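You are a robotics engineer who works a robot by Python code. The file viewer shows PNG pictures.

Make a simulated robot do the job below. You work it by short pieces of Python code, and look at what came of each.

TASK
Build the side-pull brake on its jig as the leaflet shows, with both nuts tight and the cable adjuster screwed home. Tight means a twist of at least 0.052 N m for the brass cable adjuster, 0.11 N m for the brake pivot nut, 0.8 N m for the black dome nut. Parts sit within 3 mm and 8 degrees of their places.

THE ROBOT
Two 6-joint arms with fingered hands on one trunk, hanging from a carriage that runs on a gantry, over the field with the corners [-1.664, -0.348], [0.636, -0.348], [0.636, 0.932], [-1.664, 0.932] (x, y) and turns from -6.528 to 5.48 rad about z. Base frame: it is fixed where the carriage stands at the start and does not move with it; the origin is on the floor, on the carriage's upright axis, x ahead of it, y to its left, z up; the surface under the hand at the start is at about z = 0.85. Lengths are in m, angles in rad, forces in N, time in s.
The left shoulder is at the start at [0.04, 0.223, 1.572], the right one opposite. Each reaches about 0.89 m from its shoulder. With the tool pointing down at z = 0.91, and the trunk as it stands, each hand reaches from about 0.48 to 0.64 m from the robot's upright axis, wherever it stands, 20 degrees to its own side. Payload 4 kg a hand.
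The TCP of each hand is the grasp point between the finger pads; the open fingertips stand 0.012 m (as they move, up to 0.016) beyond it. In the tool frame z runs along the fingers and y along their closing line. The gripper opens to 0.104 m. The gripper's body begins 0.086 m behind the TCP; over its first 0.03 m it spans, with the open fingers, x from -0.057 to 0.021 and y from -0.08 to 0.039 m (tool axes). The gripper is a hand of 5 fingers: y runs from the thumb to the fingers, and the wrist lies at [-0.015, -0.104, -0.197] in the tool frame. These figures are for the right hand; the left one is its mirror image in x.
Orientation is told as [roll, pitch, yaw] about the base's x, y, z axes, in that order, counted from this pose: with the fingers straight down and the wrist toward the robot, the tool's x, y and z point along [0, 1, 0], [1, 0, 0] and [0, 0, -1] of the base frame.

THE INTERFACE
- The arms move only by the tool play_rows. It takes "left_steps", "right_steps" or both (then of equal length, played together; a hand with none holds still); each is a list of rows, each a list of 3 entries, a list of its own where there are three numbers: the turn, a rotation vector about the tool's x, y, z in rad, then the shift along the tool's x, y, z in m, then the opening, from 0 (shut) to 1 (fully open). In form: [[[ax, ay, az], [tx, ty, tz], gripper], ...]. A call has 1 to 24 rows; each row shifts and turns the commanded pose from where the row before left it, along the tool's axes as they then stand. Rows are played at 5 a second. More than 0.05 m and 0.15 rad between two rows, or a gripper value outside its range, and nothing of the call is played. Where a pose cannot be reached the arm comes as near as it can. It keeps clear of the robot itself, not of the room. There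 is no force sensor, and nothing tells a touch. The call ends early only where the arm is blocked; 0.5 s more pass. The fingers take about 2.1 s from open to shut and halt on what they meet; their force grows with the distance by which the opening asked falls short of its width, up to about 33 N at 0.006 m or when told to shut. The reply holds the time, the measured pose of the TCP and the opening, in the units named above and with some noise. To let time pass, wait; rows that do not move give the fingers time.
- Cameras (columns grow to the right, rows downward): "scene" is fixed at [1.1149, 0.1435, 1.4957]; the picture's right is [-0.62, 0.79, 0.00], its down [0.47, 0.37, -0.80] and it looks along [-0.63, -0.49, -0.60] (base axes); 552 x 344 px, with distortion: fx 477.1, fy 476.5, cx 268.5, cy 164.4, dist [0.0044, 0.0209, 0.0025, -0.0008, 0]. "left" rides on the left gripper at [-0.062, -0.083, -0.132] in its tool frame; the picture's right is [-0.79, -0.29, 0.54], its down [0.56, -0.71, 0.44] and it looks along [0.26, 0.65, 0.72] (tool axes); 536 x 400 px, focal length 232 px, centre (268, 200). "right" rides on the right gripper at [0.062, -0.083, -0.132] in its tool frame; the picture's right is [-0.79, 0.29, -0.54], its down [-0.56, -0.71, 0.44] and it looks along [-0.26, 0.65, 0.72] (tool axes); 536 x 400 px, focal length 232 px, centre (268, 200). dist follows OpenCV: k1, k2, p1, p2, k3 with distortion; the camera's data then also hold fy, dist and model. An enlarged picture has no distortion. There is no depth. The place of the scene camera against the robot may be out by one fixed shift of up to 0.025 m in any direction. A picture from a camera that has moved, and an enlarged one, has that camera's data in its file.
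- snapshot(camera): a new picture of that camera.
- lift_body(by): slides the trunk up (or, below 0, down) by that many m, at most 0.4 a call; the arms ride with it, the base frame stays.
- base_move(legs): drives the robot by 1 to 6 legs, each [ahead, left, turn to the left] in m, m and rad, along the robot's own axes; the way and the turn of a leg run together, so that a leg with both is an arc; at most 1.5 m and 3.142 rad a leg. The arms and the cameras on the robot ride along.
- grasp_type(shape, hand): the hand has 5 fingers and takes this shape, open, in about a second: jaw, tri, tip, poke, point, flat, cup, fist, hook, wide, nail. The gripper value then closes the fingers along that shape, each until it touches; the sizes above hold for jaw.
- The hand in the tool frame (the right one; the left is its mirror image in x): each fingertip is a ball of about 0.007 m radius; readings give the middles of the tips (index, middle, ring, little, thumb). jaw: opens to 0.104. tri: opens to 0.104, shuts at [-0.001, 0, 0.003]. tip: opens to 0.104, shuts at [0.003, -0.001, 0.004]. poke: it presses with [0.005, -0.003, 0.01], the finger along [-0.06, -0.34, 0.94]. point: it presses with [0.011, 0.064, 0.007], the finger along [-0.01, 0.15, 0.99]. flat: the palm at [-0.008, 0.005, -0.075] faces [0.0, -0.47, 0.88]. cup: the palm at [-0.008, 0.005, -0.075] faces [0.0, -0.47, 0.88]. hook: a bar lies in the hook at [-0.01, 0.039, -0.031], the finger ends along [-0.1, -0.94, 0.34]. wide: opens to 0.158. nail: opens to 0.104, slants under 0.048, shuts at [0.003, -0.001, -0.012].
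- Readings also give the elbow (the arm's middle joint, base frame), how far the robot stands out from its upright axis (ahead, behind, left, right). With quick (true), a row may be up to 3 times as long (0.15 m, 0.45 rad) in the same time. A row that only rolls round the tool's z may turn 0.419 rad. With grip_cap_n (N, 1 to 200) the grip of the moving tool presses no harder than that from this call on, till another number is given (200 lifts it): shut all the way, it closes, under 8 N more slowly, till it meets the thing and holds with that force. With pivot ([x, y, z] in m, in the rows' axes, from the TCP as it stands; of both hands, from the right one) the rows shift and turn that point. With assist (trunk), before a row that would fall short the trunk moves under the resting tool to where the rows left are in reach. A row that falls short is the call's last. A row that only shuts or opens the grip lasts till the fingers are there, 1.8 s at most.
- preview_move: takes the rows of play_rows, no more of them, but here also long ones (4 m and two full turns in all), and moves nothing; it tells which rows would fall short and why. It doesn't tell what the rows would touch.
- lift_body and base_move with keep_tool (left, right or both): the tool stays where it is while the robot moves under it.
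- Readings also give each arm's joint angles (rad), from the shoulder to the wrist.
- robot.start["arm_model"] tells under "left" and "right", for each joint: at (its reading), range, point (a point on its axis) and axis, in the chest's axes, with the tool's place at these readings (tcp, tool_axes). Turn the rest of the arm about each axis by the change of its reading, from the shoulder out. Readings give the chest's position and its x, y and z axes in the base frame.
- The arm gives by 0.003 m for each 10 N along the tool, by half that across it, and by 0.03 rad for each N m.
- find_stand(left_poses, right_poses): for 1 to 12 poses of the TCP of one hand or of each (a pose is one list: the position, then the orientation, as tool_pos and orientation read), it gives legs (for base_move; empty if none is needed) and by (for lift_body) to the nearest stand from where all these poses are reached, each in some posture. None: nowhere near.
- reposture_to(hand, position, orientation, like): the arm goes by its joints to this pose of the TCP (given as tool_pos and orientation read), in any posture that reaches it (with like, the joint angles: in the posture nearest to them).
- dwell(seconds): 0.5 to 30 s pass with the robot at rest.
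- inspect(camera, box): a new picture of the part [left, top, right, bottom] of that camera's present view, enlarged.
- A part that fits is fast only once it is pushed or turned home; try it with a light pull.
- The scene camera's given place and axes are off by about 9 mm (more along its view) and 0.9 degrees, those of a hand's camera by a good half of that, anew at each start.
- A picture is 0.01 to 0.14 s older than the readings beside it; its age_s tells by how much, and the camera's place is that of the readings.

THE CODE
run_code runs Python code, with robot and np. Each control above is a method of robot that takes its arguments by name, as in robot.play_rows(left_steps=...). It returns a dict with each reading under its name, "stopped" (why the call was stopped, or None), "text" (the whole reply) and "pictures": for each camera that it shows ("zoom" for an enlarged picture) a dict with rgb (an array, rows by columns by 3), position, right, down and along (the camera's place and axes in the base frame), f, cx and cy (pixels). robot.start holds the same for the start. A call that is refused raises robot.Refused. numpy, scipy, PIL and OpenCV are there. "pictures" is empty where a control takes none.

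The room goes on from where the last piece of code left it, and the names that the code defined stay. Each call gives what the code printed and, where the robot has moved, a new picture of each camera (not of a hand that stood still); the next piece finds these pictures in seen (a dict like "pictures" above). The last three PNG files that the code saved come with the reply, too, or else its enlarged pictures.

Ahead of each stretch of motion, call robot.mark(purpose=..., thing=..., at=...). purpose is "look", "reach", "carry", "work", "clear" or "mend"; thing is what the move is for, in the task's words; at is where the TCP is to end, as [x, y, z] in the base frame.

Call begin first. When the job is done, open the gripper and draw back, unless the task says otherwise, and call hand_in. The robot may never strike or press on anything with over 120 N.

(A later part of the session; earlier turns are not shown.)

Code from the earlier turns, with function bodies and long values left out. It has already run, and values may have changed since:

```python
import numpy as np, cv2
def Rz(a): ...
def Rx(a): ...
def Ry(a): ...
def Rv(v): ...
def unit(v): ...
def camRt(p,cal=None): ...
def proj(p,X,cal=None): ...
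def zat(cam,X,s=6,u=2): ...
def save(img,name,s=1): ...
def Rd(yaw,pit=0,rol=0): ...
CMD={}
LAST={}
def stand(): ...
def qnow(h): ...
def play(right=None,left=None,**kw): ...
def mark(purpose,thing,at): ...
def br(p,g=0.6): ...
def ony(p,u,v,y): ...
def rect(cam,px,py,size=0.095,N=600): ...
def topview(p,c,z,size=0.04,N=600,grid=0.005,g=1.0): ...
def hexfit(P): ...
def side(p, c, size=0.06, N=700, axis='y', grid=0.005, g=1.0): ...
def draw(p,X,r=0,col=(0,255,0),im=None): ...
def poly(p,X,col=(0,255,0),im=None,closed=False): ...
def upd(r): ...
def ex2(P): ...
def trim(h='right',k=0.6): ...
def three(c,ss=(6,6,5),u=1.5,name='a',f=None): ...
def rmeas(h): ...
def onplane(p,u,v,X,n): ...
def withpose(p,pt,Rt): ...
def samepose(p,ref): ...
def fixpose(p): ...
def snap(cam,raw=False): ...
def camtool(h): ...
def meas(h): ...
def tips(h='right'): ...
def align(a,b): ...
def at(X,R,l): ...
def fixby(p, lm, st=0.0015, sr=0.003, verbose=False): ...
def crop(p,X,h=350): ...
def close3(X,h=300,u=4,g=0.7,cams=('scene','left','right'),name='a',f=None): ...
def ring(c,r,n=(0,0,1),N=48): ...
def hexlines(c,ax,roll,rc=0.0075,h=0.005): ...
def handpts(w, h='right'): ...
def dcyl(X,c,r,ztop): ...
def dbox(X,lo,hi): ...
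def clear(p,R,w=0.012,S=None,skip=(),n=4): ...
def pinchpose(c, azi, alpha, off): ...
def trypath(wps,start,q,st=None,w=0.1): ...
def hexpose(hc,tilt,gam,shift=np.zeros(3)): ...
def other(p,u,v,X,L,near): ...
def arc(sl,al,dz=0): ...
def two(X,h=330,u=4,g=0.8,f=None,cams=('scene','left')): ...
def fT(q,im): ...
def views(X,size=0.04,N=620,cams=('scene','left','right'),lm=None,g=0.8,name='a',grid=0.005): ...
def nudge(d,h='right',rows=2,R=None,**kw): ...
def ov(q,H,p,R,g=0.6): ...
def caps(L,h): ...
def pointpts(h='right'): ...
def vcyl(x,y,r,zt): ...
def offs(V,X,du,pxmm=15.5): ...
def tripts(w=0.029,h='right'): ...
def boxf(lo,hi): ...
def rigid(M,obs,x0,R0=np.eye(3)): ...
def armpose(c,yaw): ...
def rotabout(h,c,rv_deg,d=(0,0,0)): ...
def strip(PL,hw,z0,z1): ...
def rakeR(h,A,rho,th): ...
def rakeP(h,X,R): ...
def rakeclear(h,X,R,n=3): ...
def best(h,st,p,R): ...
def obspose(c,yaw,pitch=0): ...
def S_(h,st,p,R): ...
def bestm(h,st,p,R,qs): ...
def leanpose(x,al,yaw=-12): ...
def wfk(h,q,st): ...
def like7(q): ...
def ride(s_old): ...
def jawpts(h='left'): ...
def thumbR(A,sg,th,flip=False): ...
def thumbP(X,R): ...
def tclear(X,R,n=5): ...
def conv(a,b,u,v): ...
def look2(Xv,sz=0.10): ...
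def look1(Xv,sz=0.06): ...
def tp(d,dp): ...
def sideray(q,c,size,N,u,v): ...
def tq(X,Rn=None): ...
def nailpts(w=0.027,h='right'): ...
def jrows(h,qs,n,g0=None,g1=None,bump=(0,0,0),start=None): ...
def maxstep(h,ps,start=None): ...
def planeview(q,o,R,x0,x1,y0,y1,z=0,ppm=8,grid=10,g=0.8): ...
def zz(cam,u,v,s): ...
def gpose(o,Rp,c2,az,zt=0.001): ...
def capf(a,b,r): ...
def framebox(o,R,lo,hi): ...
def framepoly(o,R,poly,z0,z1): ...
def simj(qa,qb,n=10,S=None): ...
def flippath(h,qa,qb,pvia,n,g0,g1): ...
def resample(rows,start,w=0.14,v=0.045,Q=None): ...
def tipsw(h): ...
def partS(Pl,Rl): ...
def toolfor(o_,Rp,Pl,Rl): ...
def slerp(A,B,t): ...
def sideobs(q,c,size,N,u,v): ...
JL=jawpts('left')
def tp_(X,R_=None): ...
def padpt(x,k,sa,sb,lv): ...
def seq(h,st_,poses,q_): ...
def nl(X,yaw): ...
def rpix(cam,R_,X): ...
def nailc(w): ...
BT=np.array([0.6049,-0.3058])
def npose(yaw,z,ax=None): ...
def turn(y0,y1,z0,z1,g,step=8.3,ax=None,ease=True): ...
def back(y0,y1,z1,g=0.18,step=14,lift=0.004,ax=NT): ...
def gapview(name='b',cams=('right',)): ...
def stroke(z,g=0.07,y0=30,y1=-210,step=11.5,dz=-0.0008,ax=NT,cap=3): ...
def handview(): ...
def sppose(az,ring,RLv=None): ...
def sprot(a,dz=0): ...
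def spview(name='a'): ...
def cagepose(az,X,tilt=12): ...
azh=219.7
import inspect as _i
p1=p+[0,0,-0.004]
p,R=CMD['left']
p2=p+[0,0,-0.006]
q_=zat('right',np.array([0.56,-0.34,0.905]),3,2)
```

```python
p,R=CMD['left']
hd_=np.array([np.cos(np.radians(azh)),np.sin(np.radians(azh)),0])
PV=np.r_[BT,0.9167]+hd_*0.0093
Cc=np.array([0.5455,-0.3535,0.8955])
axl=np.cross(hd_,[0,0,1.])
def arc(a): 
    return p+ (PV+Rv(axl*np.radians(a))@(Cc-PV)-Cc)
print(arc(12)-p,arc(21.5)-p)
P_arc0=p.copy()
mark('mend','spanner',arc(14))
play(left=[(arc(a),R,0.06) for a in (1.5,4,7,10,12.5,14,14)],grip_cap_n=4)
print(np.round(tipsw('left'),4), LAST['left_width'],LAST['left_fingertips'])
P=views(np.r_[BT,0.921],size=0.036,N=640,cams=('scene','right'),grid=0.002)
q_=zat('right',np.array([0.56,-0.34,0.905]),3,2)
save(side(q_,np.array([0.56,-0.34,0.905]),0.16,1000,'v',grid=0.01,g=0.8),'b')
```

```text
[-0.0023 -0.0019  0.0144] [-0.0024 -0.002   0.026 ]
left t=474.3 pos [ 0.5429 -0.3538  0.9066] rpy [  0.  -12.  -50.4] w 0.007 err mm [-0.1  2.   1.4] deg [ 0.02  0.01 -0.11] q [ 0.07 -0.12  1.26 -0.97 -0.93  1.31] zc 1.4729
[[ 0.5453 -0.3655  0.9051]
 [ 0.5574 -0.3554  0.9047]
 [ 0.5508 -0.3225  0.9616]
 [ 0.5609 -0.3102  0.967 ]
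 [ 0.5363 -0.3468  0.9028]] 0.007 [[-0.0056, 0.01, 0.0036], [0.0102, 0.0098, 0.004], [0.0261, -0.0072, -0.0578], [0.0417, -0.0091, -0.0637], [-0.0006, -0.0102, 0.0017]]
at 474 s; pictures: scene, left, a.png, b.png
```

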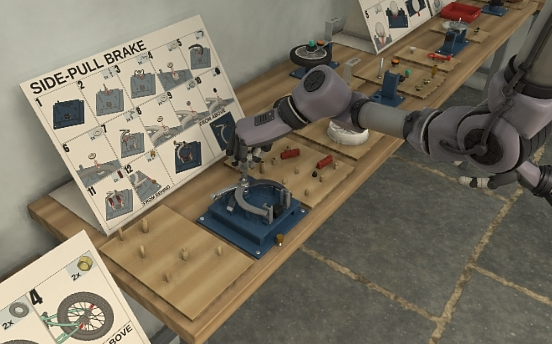

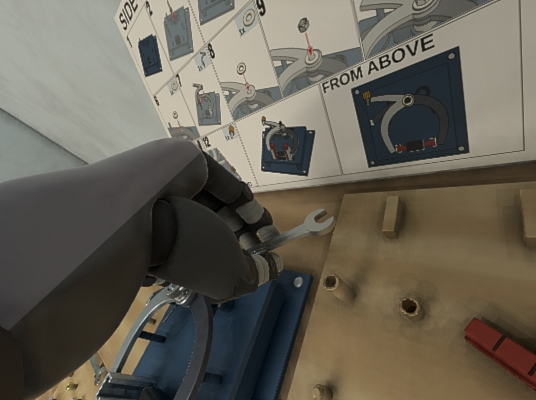

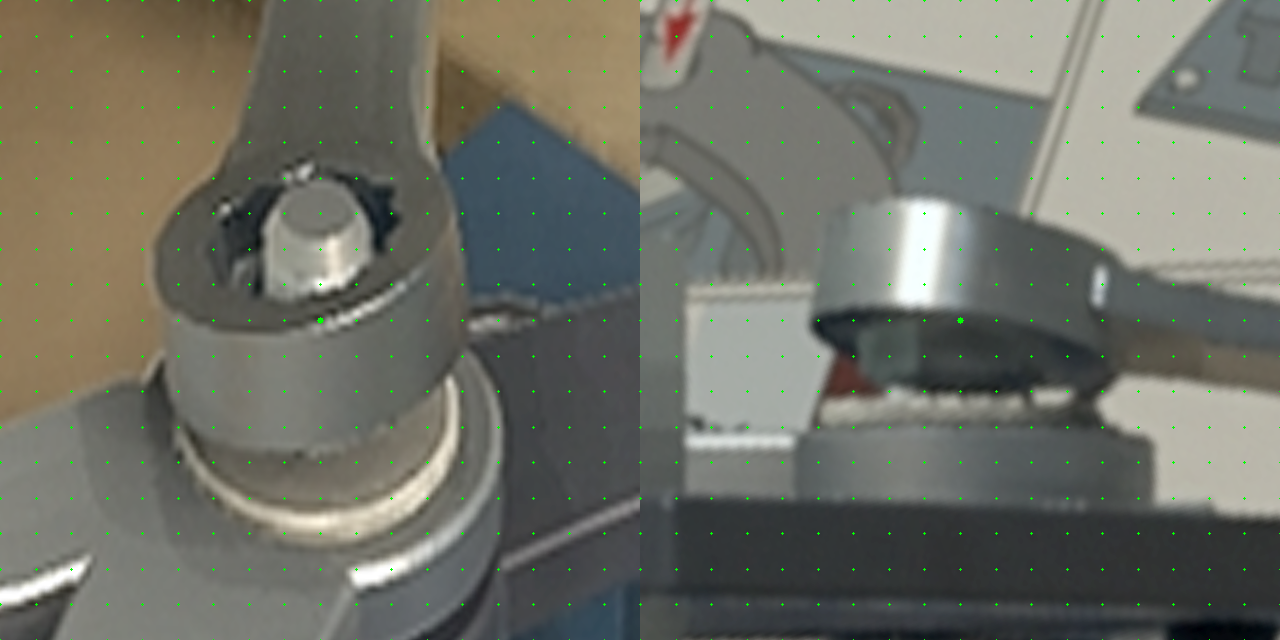

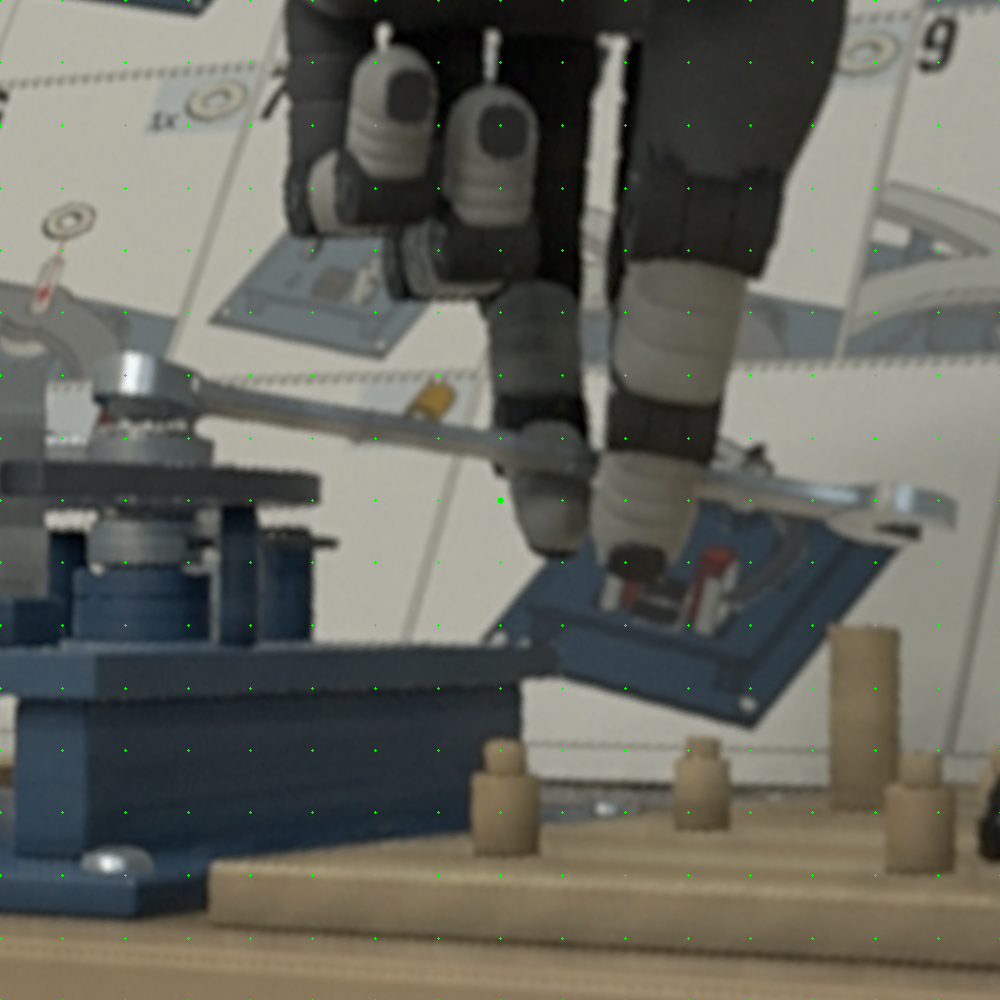

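```python
A_=zat('scene',np.r_[BT,0.921],6,2); C_=zat('right',np.r_[BT,0.921],6,2); D_=zat('right',np.array([0.56,-0.34,0.905]),3,2); L_=zat('left',np.array([0.53,-0.365,0.91]),2,2)
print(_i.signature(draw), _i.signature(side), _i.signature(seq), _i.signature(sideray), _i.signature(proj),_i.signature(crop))
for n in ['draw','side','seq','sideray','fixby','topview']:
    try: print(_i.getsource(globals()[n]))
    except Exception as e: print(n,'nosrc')
```

```text
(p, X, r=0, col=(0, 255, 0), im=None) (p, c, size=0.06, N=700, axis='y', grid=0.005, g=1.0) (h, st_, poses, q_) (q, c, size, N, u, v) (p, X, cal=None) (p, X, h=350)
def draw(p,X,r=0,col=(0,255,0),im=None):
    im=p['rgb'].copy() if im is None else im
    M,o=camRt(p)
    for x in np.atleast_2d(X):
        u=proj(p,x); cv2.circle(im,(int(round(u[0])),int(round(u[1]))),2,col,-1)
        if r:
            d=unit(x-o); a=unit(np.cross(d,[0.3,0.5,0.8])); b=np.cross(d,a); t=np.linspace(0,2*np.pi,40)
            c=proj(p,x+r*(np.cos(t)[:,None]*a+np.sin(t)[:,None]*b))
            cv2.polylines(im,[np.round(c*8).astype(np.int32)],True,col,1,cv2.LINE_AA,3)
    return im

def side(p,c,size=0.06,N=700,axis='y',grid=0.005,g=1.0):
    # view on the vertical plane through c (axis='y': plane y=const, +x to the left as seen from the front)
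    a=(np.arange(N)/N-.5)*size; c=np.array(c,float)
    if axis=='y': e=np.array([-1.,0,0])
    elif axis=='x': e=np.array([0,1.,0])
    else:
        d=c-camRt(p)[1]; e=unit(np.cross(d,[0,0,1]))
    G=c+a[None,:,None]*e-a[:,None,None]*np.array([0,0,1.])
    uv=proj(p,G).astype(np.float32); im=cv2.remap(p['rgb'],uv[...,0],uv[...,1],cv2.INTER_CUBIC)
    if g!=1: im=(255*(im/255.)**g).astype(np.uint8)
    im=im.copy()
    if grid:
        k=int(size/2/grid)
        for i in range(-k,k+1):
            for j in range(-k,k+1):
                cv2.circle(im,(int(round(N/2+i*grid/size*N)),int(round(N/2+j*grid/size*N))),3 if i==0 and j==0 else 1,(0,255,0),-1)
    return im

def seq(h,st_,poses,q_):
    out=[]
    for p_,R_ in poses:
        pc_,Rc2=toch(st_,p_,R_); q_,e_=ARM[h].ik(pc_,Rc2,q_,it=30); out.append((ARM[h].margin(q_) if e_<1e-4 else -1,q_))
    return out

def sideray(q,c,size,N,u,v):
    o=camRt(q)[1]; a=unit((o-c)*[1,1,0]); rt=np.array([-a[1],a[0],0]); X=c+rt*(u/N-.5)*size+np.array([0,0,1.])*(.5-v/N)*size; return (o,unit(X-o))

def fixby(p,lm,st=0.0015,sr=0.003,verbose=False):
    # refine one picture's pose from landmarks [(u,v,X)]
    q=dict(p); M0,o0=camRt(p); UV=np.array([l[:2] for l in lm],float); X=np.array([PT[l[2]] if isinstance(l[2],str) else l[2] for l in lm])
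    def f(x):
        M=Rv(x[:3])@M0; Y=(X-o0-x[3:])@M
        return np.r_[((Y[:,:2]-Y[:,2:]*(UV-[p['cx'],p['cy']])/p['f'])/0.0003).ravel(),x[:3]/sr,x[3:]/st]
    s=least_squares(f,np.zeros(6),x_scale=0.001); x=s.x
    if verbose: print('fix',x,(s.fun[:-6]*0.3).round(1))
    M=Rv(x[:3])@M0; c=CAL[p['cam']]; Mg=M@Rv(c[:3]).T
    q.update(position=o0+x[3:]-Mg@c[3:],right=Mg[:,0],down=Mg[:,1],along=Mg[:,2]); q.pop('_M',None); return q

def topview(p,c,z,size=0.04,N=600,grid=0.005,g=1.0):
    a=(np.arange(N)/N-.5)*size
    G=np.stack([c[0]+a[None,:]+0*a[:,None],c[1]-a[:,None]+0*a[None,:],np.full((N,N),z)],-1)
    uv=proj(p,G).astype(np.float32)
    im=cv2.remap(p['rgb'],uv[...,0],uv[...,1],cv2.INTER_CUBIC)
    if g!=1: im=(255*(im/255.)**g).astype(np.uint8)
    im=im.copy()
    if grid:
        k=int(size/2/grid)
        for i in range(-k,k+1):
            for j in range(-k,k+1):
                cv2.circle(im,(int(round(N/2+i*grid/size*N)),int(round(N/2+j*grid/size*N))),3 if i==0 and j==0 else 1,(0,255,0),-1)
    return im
at 474 s; pictures: 1712_zoom.png, 1714_zoom.png, 1716_zoom.png
```

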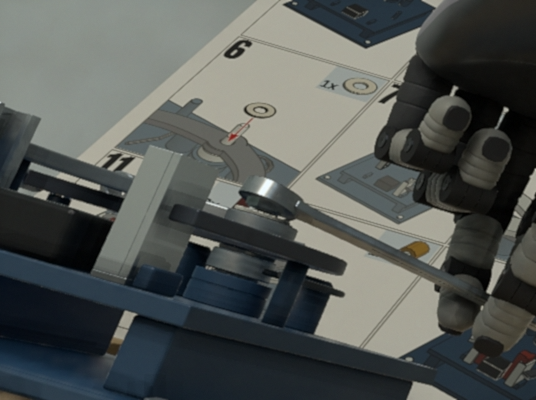

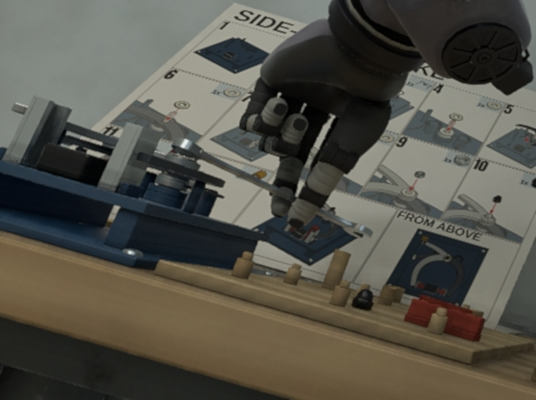

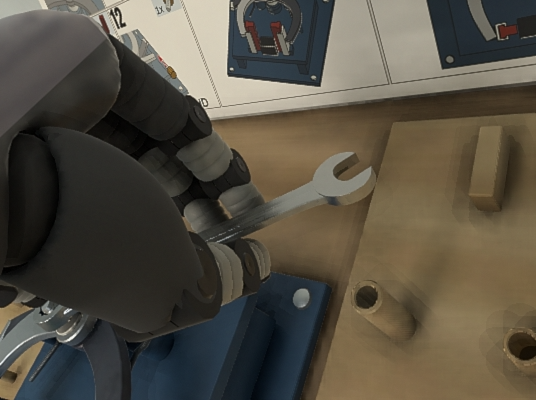

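```python
def sidepx(q,c,size,N,X):
    o=camRt(q)[1]; c=np.array(c,float); e=unit(np.cross(c-o,[0,0,1])); n=np.cross(e,[0,0,1.])
    X=np.atleast_2d(X); t=((c-o)@n)/((X-o)@n); Y=o+(X-o)*t[:,None]-c
    return np.c_[N/2+Y@e/size*N,N/2-Y[:,2]/size*N]
def spR(az,pit,rol): return Rz(np.radians(az))@Ry(np.radians(pit))@Rx(np.radians(rol))   # x along the handle, pit>0 tail down
def spmodel():
    t=np.linspace(0,2*np.pi,49); L=[]
    for z in (-2.95,2.95): L.append(np.c_[8.75*np.cos(t),8.75*np.sin(t),z+0*t])
    for z in (-1.75,1.75): L.append(np.array([[9,-4.65,z],[112,-4.65,z],[112,4.65,z],[9,4.65,z],[9,-4.65,z]]))
    return [l*0.001 for l in L]
def ovl(q,c,size,N,lines,g=0.8,col=(255,0,0),grid=0,im=None):
    im=side(q,c,size,N,'v',grid=grid,g=g) if im is None else im
    for l in lines: cv2.polylines(im,[np.round(sidepx(q,c,size,N,l)*8).astype(np.int32)],False,col,1,cv2.LINE_AA,3)
    return im
def spshow(r,az,pit,rol,P=None,zc=0.921,name='a'):
    A,C,D=P or (A_,C_,D_); Rm=spR(az,pit,rol); L=[np.array(r)+l@Rm.T for l in spmodel()]; c=np.r_[BT,zc]
    m=np.array(r)+Rm[:,0]*0.06
    save(np.vstack([np.hstack([ovl(A,c,0.036,640,L),ovl(C,c,0.036,640,L),ovl(A,c+[0,0,0.012],0.08,640,L)]),ovl(D,m,0.16,1920,L)[700:1220]]),name)
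spshow((0.6050,-0.3061,0.9227),217,9.5,-14)
```

```text
at 474 s; pictures: a.png
```

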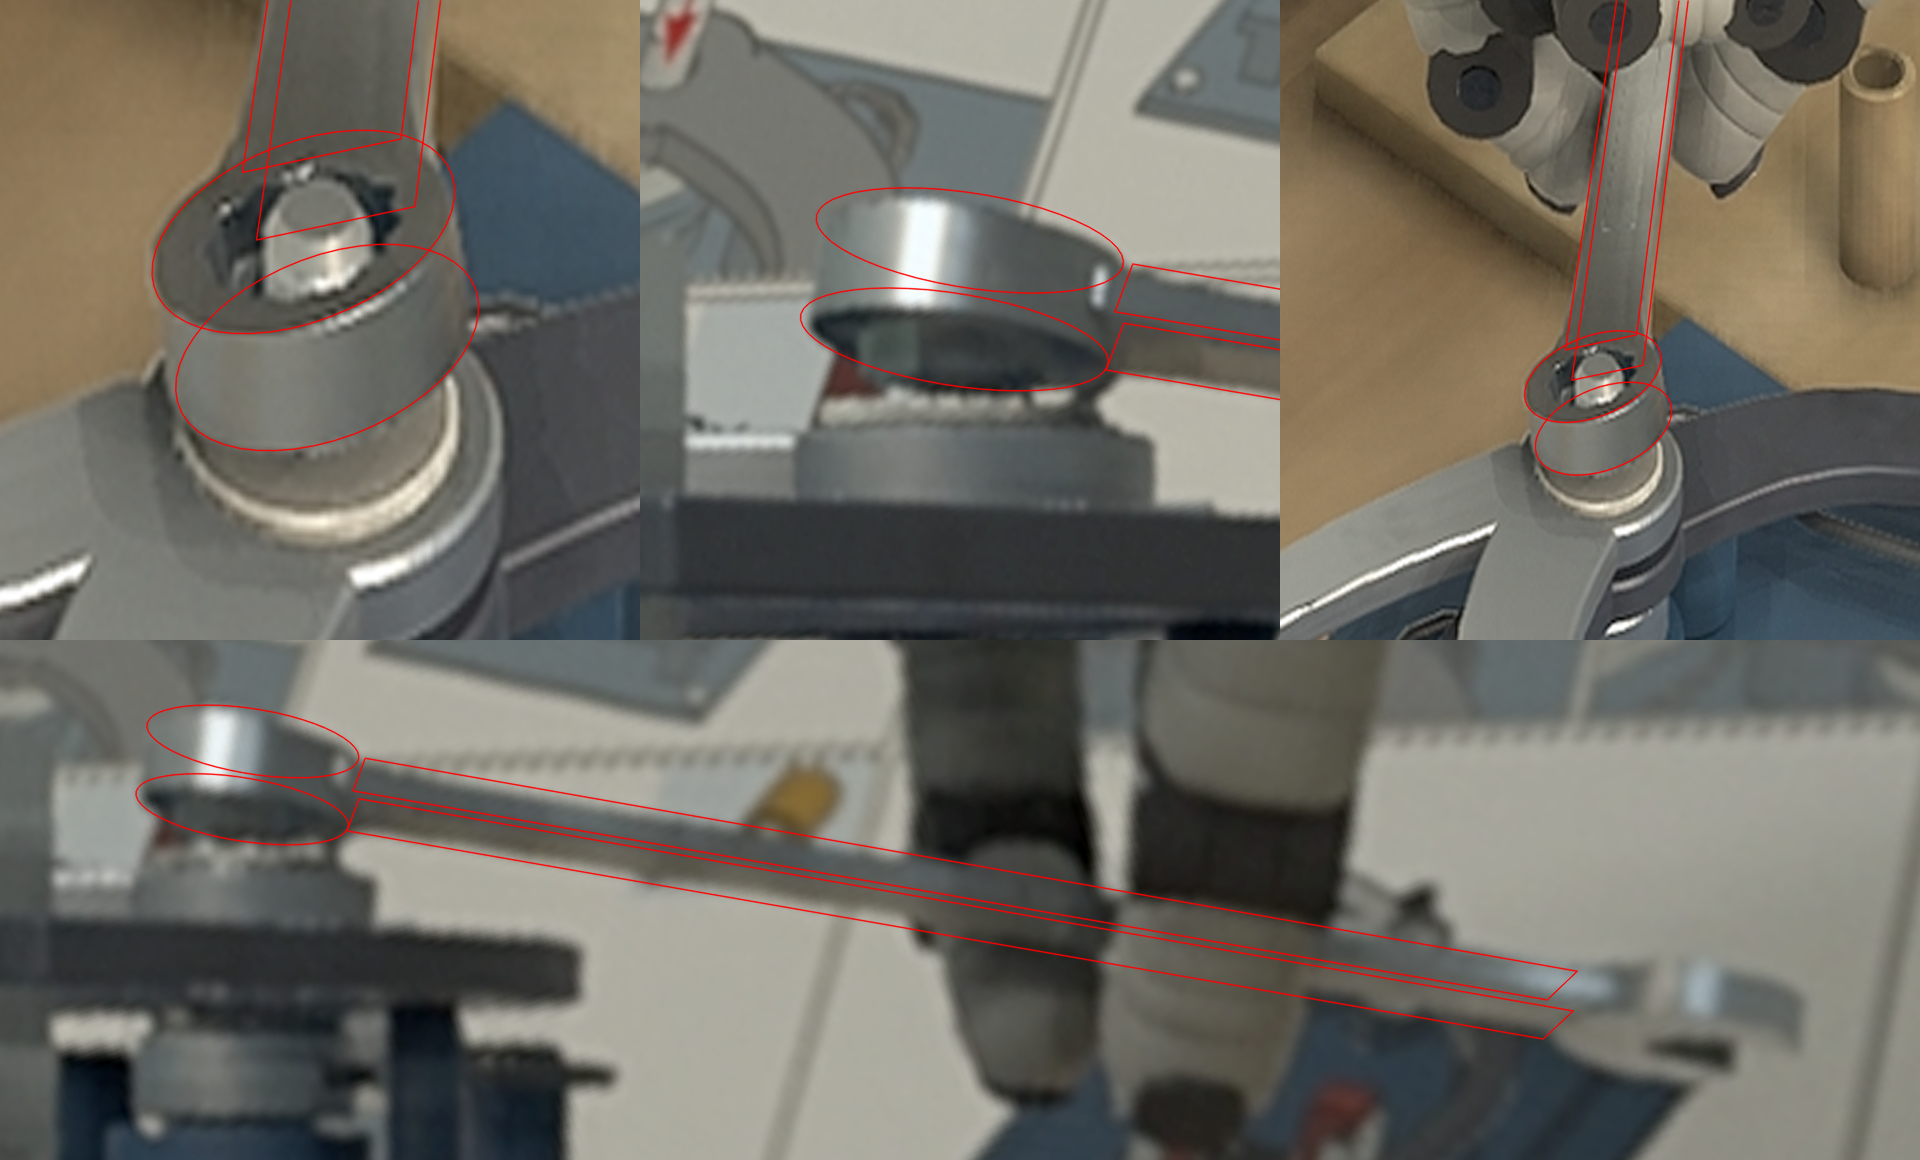

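```python
def hold(r,az,pit,rol):
    global SPL
    pm,Rm=meas('left'); Rs=spR(az,pit,rol); SPL=(Rm.T@(np.array(r)-pm),Rm.T@Rs)
def spP(r,az,pit=0,rol=0):
    R_=spR(az,pit,rol)@SPL[1].T; return np.array(r)-R_@SPL[0],R_
hold((0.6048,-0.3065,0.9221),217,8.8,-13)
print(SPL)
st=stand(); q=qnow('left')
poses=[spP(np.r_[BT,0.9200],a) for a in (217,205,190,175,160,150)]
for (m,qq),pp in zip(seq('left',st,poses,q),poses): print(round(m,2),qq.round(2),pp[0].round(4),clear(*pp,S=tripts(0.007,'left'),skip=('spanner',)))
```

```text
(array([ 0.0779,  0.0061, -0.0145]), array([[-0.9872, -0.0097, -0.159 ],
       [-0.0754,  0.9075,  0.4132],
       [ 0.1403,  0.4199, -0.8967]]))
0.08 [-0.04 -0.1   1.25 -1.34 -0.74  1.76] [ 0.5423 -0.3546  0.9168] [(23.9, 'plate', 26), (28.9, 'bolt', 56), (29.3, 'tube2', 26), (29.4, 'rails', 26)]
0.12 [-0.13 -0.06  1.35 -1.27 -0.54  1.63] [ 0.5335 -0.3405  0.9168] [(25.9, 'tube2', 26), (26.8, 'plate', 26), (29.0, 'bolt', 56), (31.3, 'rails', 13)]
0.17 [-0.22 -0.    1.45 -1.04 -0.31  1.34] [ 0.5269 -0.3208  0.9168] [(28.3, 'plate', 13), (29.0, 'bolt', 56), (30.1, 'tube2', 0), (32.4, 'rails', 13)]
0.2 [-0.28  0.03  1.65 -0.1  -0.28  0.32] [ 0.5257 -0.3002  0.9168] [(24.7, 'darkarm', 29), (28.9, 'bolt', 56), (28.9, 'plate', 26), (30.3, 'pinD', 29)]
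0.38 [-0.33  0.2   1.78  0.62 -0.39 -0.31] [ 0.5299 -0.2799  0.9168] [(14.3, 'darkarm', 28), (20.1, 'pinD', 28), (24.8, 'plate', 26), (26.0, 'holderR', 32)]
0.51 [-0.35  0.34  1.79  1.   -0.47 -0.6 ] [ 0.5355 -0.2672  0.9168] [(7.7, 'darkarm', 28), (15.3, 'pinD', 26), (15.8, 'holderR', 32), (21.3, 'plate', 26)]
at 474 s; pictures: none, as the robot has not moved
```

```python
rows=[]
r_a=np.array([0.6048,-0.3065,0.9221]); r_b=np.r_[BT+[0,-0.0002],0.9203]
pm,Rm=meas('left'); off=CMD['left'][0]-pm
print(off)
for t in (0.08,0.25,0.45,0.65,0.83,0.95,1,1):
    p_,R_=spP(r_a+(r_b-r_a)*t,217+0.7*t,8.8*(1-t),-13*(1-t)); rows.append((p_+off*(1-0.5*t),R_,0.06))
mark('mend','spanner',rows[-1][0])
play(left=rows)
print(np.round(tipsw('left'),4), LAST['left_width'],LAST['left_fingertips'])
def splook(zc=0.921):
    global A_,C_,D_
    pm,Rm=meas('left'); r=pm+Rm@SPL[0]; Rs=Rm@SPL[1]
    az=np.degrees(np.arctan2(Rs[1,0],Rs[0,0]))%360; pit=np.degrees(-np.arcsin(Rs[2,0])); rol=np.degrees(np.arctan2(Rs[2,1],Rs[2,2]))
    A_=zat('scene',np.r_[BT,zc],6,2); C_=zat('right',np.r_[BT,zc],6,2); D_=zat('right',r+Rs[:,0]*0.06,3,2)
    print('pred',r.round(4),round(az,1),round(pit,1),round(rol,1)); spshow(r,az,pit,rol,zc=zc); return r,az,pit,rol
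_=splook()
```

```text
[ 0.0001 -0.002  -0.0014]
left t=476.4 pos [ 0.5426 -0.3555  0.9189] rpy [-10.1 -24.3 -47.4] w 0.0049 err mm [-0.3  1.   2.5] deg [0.03 0.08 0.11] q [-0.03 -0.1   1.25 -1.33 -0.75  1.76] zc 1.4729
[[ 0.544  -0.3665  0.9211]
 [ 0.5549 -0.3549  0.918 ]
 [ 0.5506 -0.3089  0.9658]
 [ 0.5603 -0.2964  0.9668]
 [ 0.5388 -0.3517  0.9131]] 0.0049 [[-0.006, 0.0091, 0.0028], [0.01, 0.0068, 0.0023], [0.0273, -0.007, -0.0604], [0.0423, -0.009, -0.0651], [0.0003, -0.0073, 0.003]]
pred [ 0.6045 -0.3058  0.922 ] 217.8 -0.0 -0.1
at 476 s; pictures: scene, left, a.png
```

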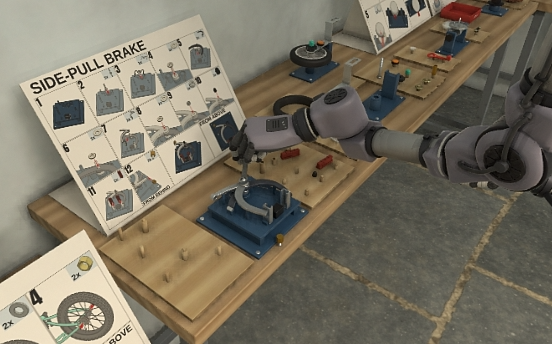

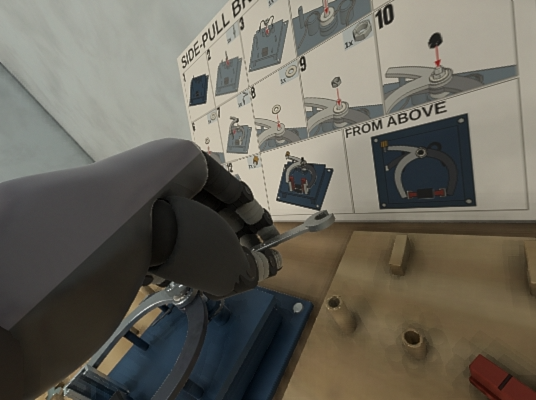

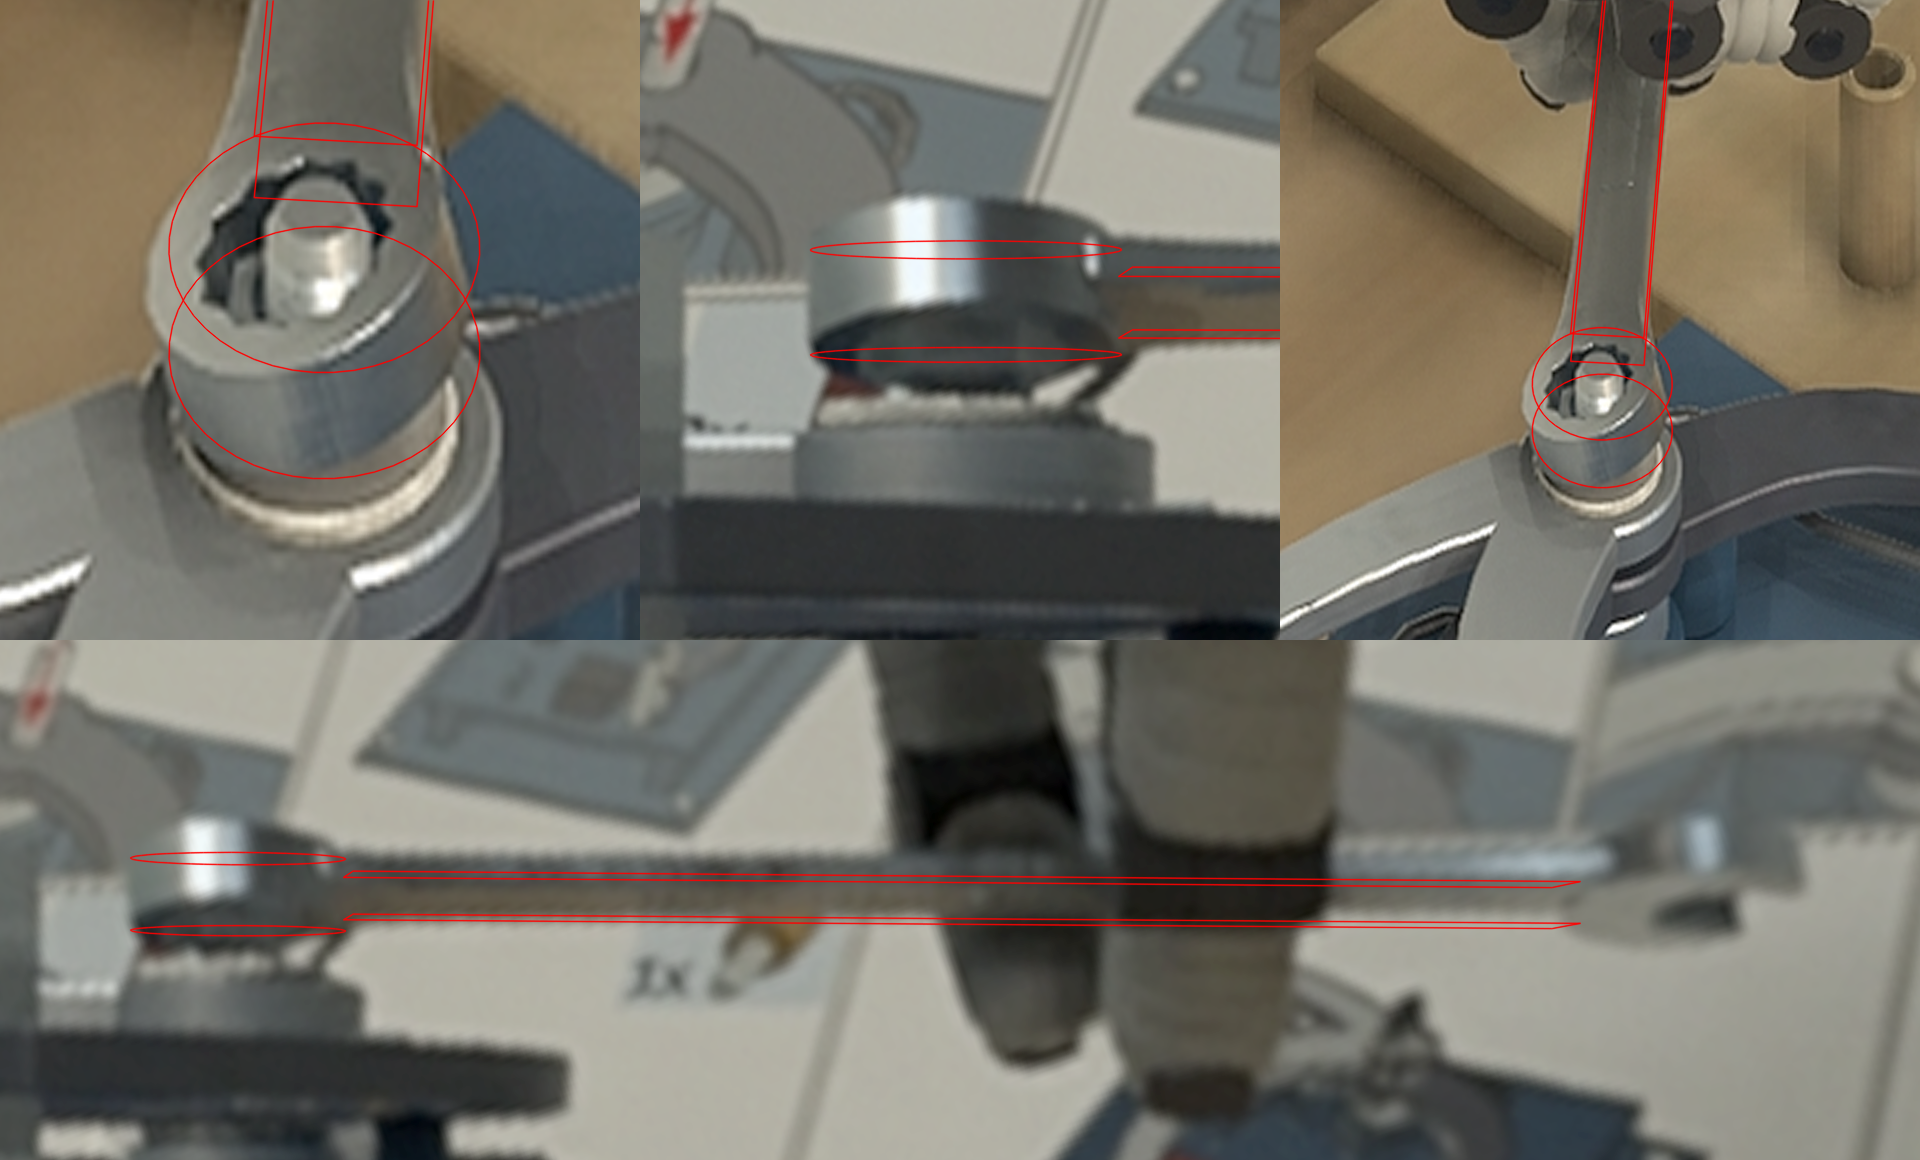

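```python
def pinchP(r,az,pit,rol=0,rp=0.070,dz=0.0,tilt=-3.5):
    Rs=spR(az,pit,rol); R_=Rs@np.array([[-1,0,0],[0,1,0],[0,0,-1.]])@Rx(np.radians(tilt))
    return at(np.array(r)+Rs@[rp,0,dz],R_,np.array([0.002,-0.0005,0.0032])),R_
print(pinchP((0.6,-0.3,0.92),219.7,0,tilt=-12)[1],Rd(219.7-270)@Rx(np.radians(-12)))
q=qnow('left')
for az in (217,210,200):
  for pit in (0,10,15,20,25):
    pp=pinchP(np.r_[BT,0.9212],az,pit); m,qq=seq('left',st,[pp],q)[0]
    print(az,pit,round(m,2),qq.round(2),pp[0].round(4),clear(*pp,S=tripts(0.02,'left'),skip=('spanner',),n=3))
print(JL if not callable(JL) else '')
```

```text
[[ 0.7694  0.6248  0.1328]
 [ 0.6388 -0.7526 -0.16  ]
 [ 0.      0.2079 -0.9781]] [[ 0.7694  0.6248  0.1328]
 [ 0.6388 -0.7526 -0.16  ]
 [ 0.      0.2079 -0.9781]]
217 0 0.08 [ 0.08 -0.09  1.41 -0.69 -1.07  1.04] [ 0.5476 -0.3494  0.9244] [(32.4, 'plate', 26), (36.5, 'rails', 26), (38.5, 'tube2', 26)]
217 10 0.05 [ 0.15 -0.12  1.26 -0.82 -1.13  1.04] [ 0.548  -0.3491  0.9119] [(20.4, 'plate', 26), (24.9, 'rails', 26), (31.7, 'tube2', 26)]
217 15 0.04 [ 0.19 -0.13  1.17 -0.89 -1.16  1.04] [ 0.5489 -0.3484  0.9057] [(14.5, 'plate', 26), (19.2, 'rails', 26), (30.3, 'tube2', 26)]
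217 20 0.04 [ 0.24 -0.14  1.07 -0.95 -1.19  1.05] [ 0.5502 -0.3474  0.8996] [(8.6, 'plate', 26), (13.5, 'rails', 26), (28.9, 'tube2', 28)]
217 25 0.03 [ 0.28 -0.14  0.96 -1.01 -1.22  1.07] [ 0.5519 -0.3461  0.8937] [(2.9, 'plate', 26), (8.1, 'rails', 26), (26.4, 'base', 0)]
210 0 0.08 [ 0.04 -0.09  1.48 -0.63 -1.02  0.9 ] [ 0.5427 -0.3421  0.9244] [(33.5, 'plate', 26), (37.6, 'rails', 13), (38.9, 'tube2', 26)]
210 10 0.05 [ 0.1  -0.13  1.33 -0.79 -1.07  0.91] [ 0.5432 -0.3418  0.9119] [(21.8, 'plate', 26), (26.6, 'rails', 26), (32.3, 'tube2', 26)]
210 15 0.04 [ 0.14 -0.14  1.25 -0.87 -1.09  0.92] [ 0.5441 -0.3413  0.9057] [(16.0, 'plate', 26), (21.0, 'rails', 26), (31.0, 'tube2', 26)]
210 20 0.03 [ 0.17 -0.15  1.16 -0.95 -1.12  0.94] [ 0.5455 -0.3404  0.8996] [(10.4, 'plate', 26), (15.4, 'rails', 26), (30.3, 'tube2', 27)]
210 25 0.02 [ 0.21 -0.15  1.06 -1.02 -1.15  0.96] [ 0.5474 -0.3394  0.8937] [(4.9, 'plate', 26), (10.1, 'rails', 26), (25.4, 'base', 0)]
200 0 0.1 [-0.02 -0.08  1.56 -0.51 -0.95  0.7 ] [ 0.5373 -0.3307  0.9244] [(32.1, 'plate', 13), (35.3, 'rails', 13), (35.9, 'darkarm', 26)]
200 10 0.05 [ 0.03 -0.13  1.43 -0.71 -0.98  0.72] [ 0.5378 -0.3305  0.9119] [(21.4, 'plate', 13), (24.7, 'rails', 13), (30.8, 'tube2', 0)]
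200 15 0.03 [ 0.05 -0.14  1.35 -0.81 -0.99  0.74] [ 0.5389 -0.3302  0.9057] [(16.1, 'plate', 13), (19.4, 'rails', 13), (29.0, 'tube2', 0)]
200 20 0.02 [ 0.08 -0.15  1.27 -0.91 -1.01  0.77] [ 0.5404 -0.3296  0.8996] [(10.0, 'plate', 0), (14.3, 'rails', 13), (29.0, 'tube2', 0)]
200 25 0.01 [ 0.11 -0.16  1.19 -1.   -1.03  0.8 ] [ 0.5424 -0.3289  0.8937] [(4.2, 'plate', 0), (9.3, 'rails', 13), (25.2, 'base', 0)]
[[-0.     -0.0588  0.0023  0.008 ]
 [-0.0001 -0.0577 -0.0029  0.0081]
 [-0.0003 -0.0566 -0.0082  0.0082]
 [-0.0004 -0.0555 -0.0134  0.0082]
 [-0.0006 -0.0544 -0.0186  0.0083]
 [-0.0006 -0.0544 -0.0186  0.009 ]
 [-0.001  -0.0528 -0.0235  0.0091]
 [-0.0014 -0.0512 -0.0284  0.0092]
 [-0.0018 -0.0497 -0.0332  0.0093]
 [-0.0022 -0.0481 -0.0381  0.0094]
 [-0.0026 -0.0465 -0.043   0.0095]
 [-0.0032 -0.044  -0.052   0.0115]
 [-0.0031 -0.043  -0.0573  0.0123]
 [-0.0031 -0.042  -0.0627  0.0132]
 [-0.003  -0.041  -0.068   0.014 ]
 [-0.003  -0.041  -0.068   0.014 ]
 [-0.0027 -0.0393 -0.077   0.0147]
 [-0.0023 -0.0377 -0.086   0.0153]
 [-0.002  -0.036  -0.095   0.016 ]
 [-0.011   0.058   0.003   0.007 ]
 [-0.011   0.0563 -0.0083  0.0075]
 [-0.011   0.0545 -0.0195  0.008 ]
 [-0.011   0.0527 -0.0307  0.0085]
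 [-0.011   0.051  -0.042   0.009 ]
 [-0.011   0.051  -0.042   0.009 ]
 [-0.011   0.0457 -0.0522  0.0095]
 [-0.011   0.0405 -0.0625  0.01  ]
 [-0.011   0.0352 -0.0727  0.0105]
 [-0.011   0.03   -0.083   0.011 ]
 [ 0.01    0.059   0.004   0.007 ]
 [ 0.01    0.0576 -0.0074  0.0075]
 [ 0.01    0.0563 -0.0187  0.008 ]
 [ 0.01    0.0549 -0.0301  0.0085]
 [ 0.01    0.0535 -0.0415  0.009 ]
 [ 0.01    0.0535 -0.0415  0.009 ]
 [ 0.01    0.0486 -0.0519  0.0095]
 [ 0.01    0.0437 -0.0622  0.01  ]
 [ 0.01    0.0389 -0.0726  0.0105]
 [ 0.01    0.034  -0.083   0.011 ]
 [ 0.031   0.059   0.      0.007 ]
 [ 0.031   0.057  -0.0109  0.0075]
 [ 0.031   0.055  -0.0217  0.008 ]
 [ 0.031   0.053  -0.0326  0.0085]
 [ 0.031   0.051  -0.0435  0.009 ]
 [ 0.031   0.051  -0.0435  0.009 ]
 [ 0.031   0.0455 -0.0534  0.0095]
 [ 0.031   0.04   -0.0633  0.01  ]
 [ 0.031   0.0345 -0.0731  0.0105]
 [ 0.031   0.029  -0.083   0.011 ]
 [ 0.055   0.055  -0.018   0.007 ]
 [ 0.0544  0.0526 -0.0269  0.0075]
 [ 0.0537  0.0503 -0.0357  0.008 ]
 [ 0.0531  0.0479 -0.0446  0.0085]
 [ 0.0525  0.0455 -0.0535  0.009 ]
 [ 0.0525  0.0455 -0.0535  0.009 ]
 [ 0.0519  0.0396 -0.0614  0.0095]
 [ 0.0512  0.0338 -0.0693  0.01  ]
 [ 0.0506  0.0279 -0.0771  0.0105]
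 [ 0.05    0.022  -0.085   0.011 ]
 [-0.01    0.02   -0.092   0.014 ]
 [-0.0087  0.0033 -0.0973  0.0153]
 [-0.0073 -0.0133 -0.1027  0.0167]
 [-0.006  -0.03   -0.108   0.018 ]
 [ 0.04    0.     -0.1     0.018 ]
 [ 0.0375 -0.02   -0.1175  0.019 ]
 [ 0.035  -0.04   -0.135   0.02  ]
 [-0.005   0.     -0.1     0.018 ]
 [-0.0025 -0.02   -0.1175  0.019 ]
 [-0.     -0.04   -0.135   0.02  ]
 [ 0.015  -0.06   -0.15    0.035 ]
 [ 0.015  -0.082  -0.1735  0.0425]
 [ 0.015  -0.104  -0.197   0.05  ]
 [-0.062  -0.083  -0.132   0.02  ]
 [-0.07   -0.103  -0.154   0.022 ]]
at 476 s; pictures: none, as the robot has not moved
```

```python
pm,Rm=meas('left')
A_=zat('scene',np.r_[BT,0.921],6,2); C_=zat('right',np.r_[BT,0.921],6,2); D_=zat('right',np.array([0.56,-0.34,0.92]),3,2)
rr=(0.6047,-0.3066,0.9226)
spshow(rr,216.8,-0.7,-24)
hold(rr,216.8,-0.7,-24)
Rs=spR(216.8,-0.7,-24); E=np.array(rr)+Rs@[0.078,0.00465,0.00175]
print('edge in tool',Rm.T@(E-pm), LAST['left_fingertips'])
q=qnow('left')
for tl in (-10,0,10,20,30):
  for az in (217,200,180,160):
    pp=pinchP(np.r_[BT,0.9200],az,0,rp=0.076,dz=-0.006,tilt=tl); m,qq=seq('left',st,[pp],q)[0]
    print(tl,az,round(m,2),qq.round(2),pp[0].round(4),clear(*pp,S=tripts(0.012,'left'),skip=('spanner',),n=2))
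```

```text
edge in tool [ 0.0002  0.0046 -0.0028] [[-0.006, 0.0091, 0.0028], [0.01, 0.0068, 0.0023], [0.0273, -0.007, -0.0604], [0.0423, -0.009, -0.0651], [0.0003, -0.0073, 0.003]]
-10 217 0.06 [ 0.06 -0.12  1.34 -0.88 -0.95  1.19] [ 0.5426 -0.3527  0.9172] [(25.6, 'plate', 26), (30.1, 'tube2', 26)]
-10 200 0.07 [-0.06 -0.1   1.5  -0.68 -0.79  0.83] [ 0.5316 -0.3324  0.9172] [(26.4, 'plate', 13), (29.8, 'tube2', 0)]
-10 180 0.14 [-0.17 -0.04  1.68 -0.26 -0.71  0.3 ] [ 0.5269 -0.3057  0.9172] [(27.6, 'darkarm', 27), (28.6, 'plate', 13)]
-10 160 0.29 [-0.25  0.11  1.81  0.24 -0.75 -0.18] [ 0.5316 -0.2791  0.9172] [(13.5, 'darkarm', 27), (17.7, 'pinD', 26)]
0 217 0.09 [ 0.12 -0.08  1.38 -0.62 -1.1   1.01] [ 0.5429 -0.3531  0.9172] [(27.7, 'plate', 26), (31.5, 'tube2', 26)]
0 200 0.1 [ 0.02 -0.07  1.52 -0.46 -1.01  0.67] [ 0.5318 -0.3329  0.9172] [(24.1, 'plate', 13), (28.0, 'rails', 13)]
0 180 0.15 [-0.08 -0.02  1.68 -0.17 -0.97  0.24] [ 0.5269 -0.3063  0.9172] [(26.4, 'plate', 13), (28.3, 'darkarm', 26)]
0 160 0.27 [-0.16  0.09  1.79  0.18 -1.   -0.15] [ 0.5314 -0.2796  0.9172] [(14.0, 'darkarm', 26), (18.6, 'pinD', 26)]
10 217 0.14 [ 0.19 -0.03  1.37 -0.4  -1.26  0.91] [ 0.5432 -0.3536  0.9171] [(26.5, 'plate', 13), (30.6, 'rails', 13)]
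10 200 0.14 [ 0.11 -0.03  1.5  -0.29 -1.2   0.6 ] [ 0.532  -0.3335  0.9171] [(21.8, 'plate', 13), (25.8, 'rails', 13)]
10 180 0.17 [ 0.02 -0.    1.63 -0.1  -1.19  0.22] [ 0.5269 -0.3068  0.9171] [(24.3, 'plate', 13), (28.8, 'darkarm', 26)]
10 160 0.24 [-0.05  0.07  1.74  0.14 -1.22 -0.15] [ 0.5312 -0.2801  0.9171] [(14.8, 'darkarm', 26), (19.7, 'pinD', 26)]
20 217 0.2 [ 0.27  0.03  1.32 -0.2  -1.39  0.86] [ 0.5435 -0.354   0.9168] [(24.3, 'plate', 13), (28.5, 'rails', 13)]
20 200 0.19 [ 0.2   0.01  1.42 -0.14 -1.37  0.56] [ 0.5321 -0.3339  0.9168] [(19.6, 'plate', 13), (23.7, 'rails', 13)]
20 180 0.19 [ 0.13  0.02  1.53 -0.04 -1.37  0.2 ] [ 0.5269 -0.3074  0.9168] [(22.3, 'plate', 13), (26.8, 'rails', 13)]
20 160 0.22 [ 0.06  0.05  1.64  0.09 -1.4  -0.15] [ 0.5311 -0.2806  0.9168] [(16.0, 'darkarm', 26), (21.1, 'pinD', 26)]
30 217 0.26 [ 0.35  0.08  1.22 -0.01 -1.49  0.82] [ 0.5438 -0.3544  0.9165] [(22.1, 'plate', 13), (26.3, 'rails', 13)]
30 200 0.23 [ 0.31  0.06  1.3  -0.01 -1.5   0.53] [ 0.5323 -0.3344  0.9165] [(17.7, 'plate', 13), (21.7, 'rails', 13)]
30 180 0.21 [ 0.25  0.03  1.39  0.01 -1.52  0.19] [ 0.5269 -0.3078  0.9165] [(20.5, 'plate', 13), (24.2, 'tube2', 3)]
30 160 0.2 [ 0.18  0.03  1.49  0.04 -1.55 -0.15] [ 0.5309 -0.281   0.9165] [(17.4, 'darkarm', 26), (20.3, 'plate', 13)]
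at 476 s; pictures: a.png
```

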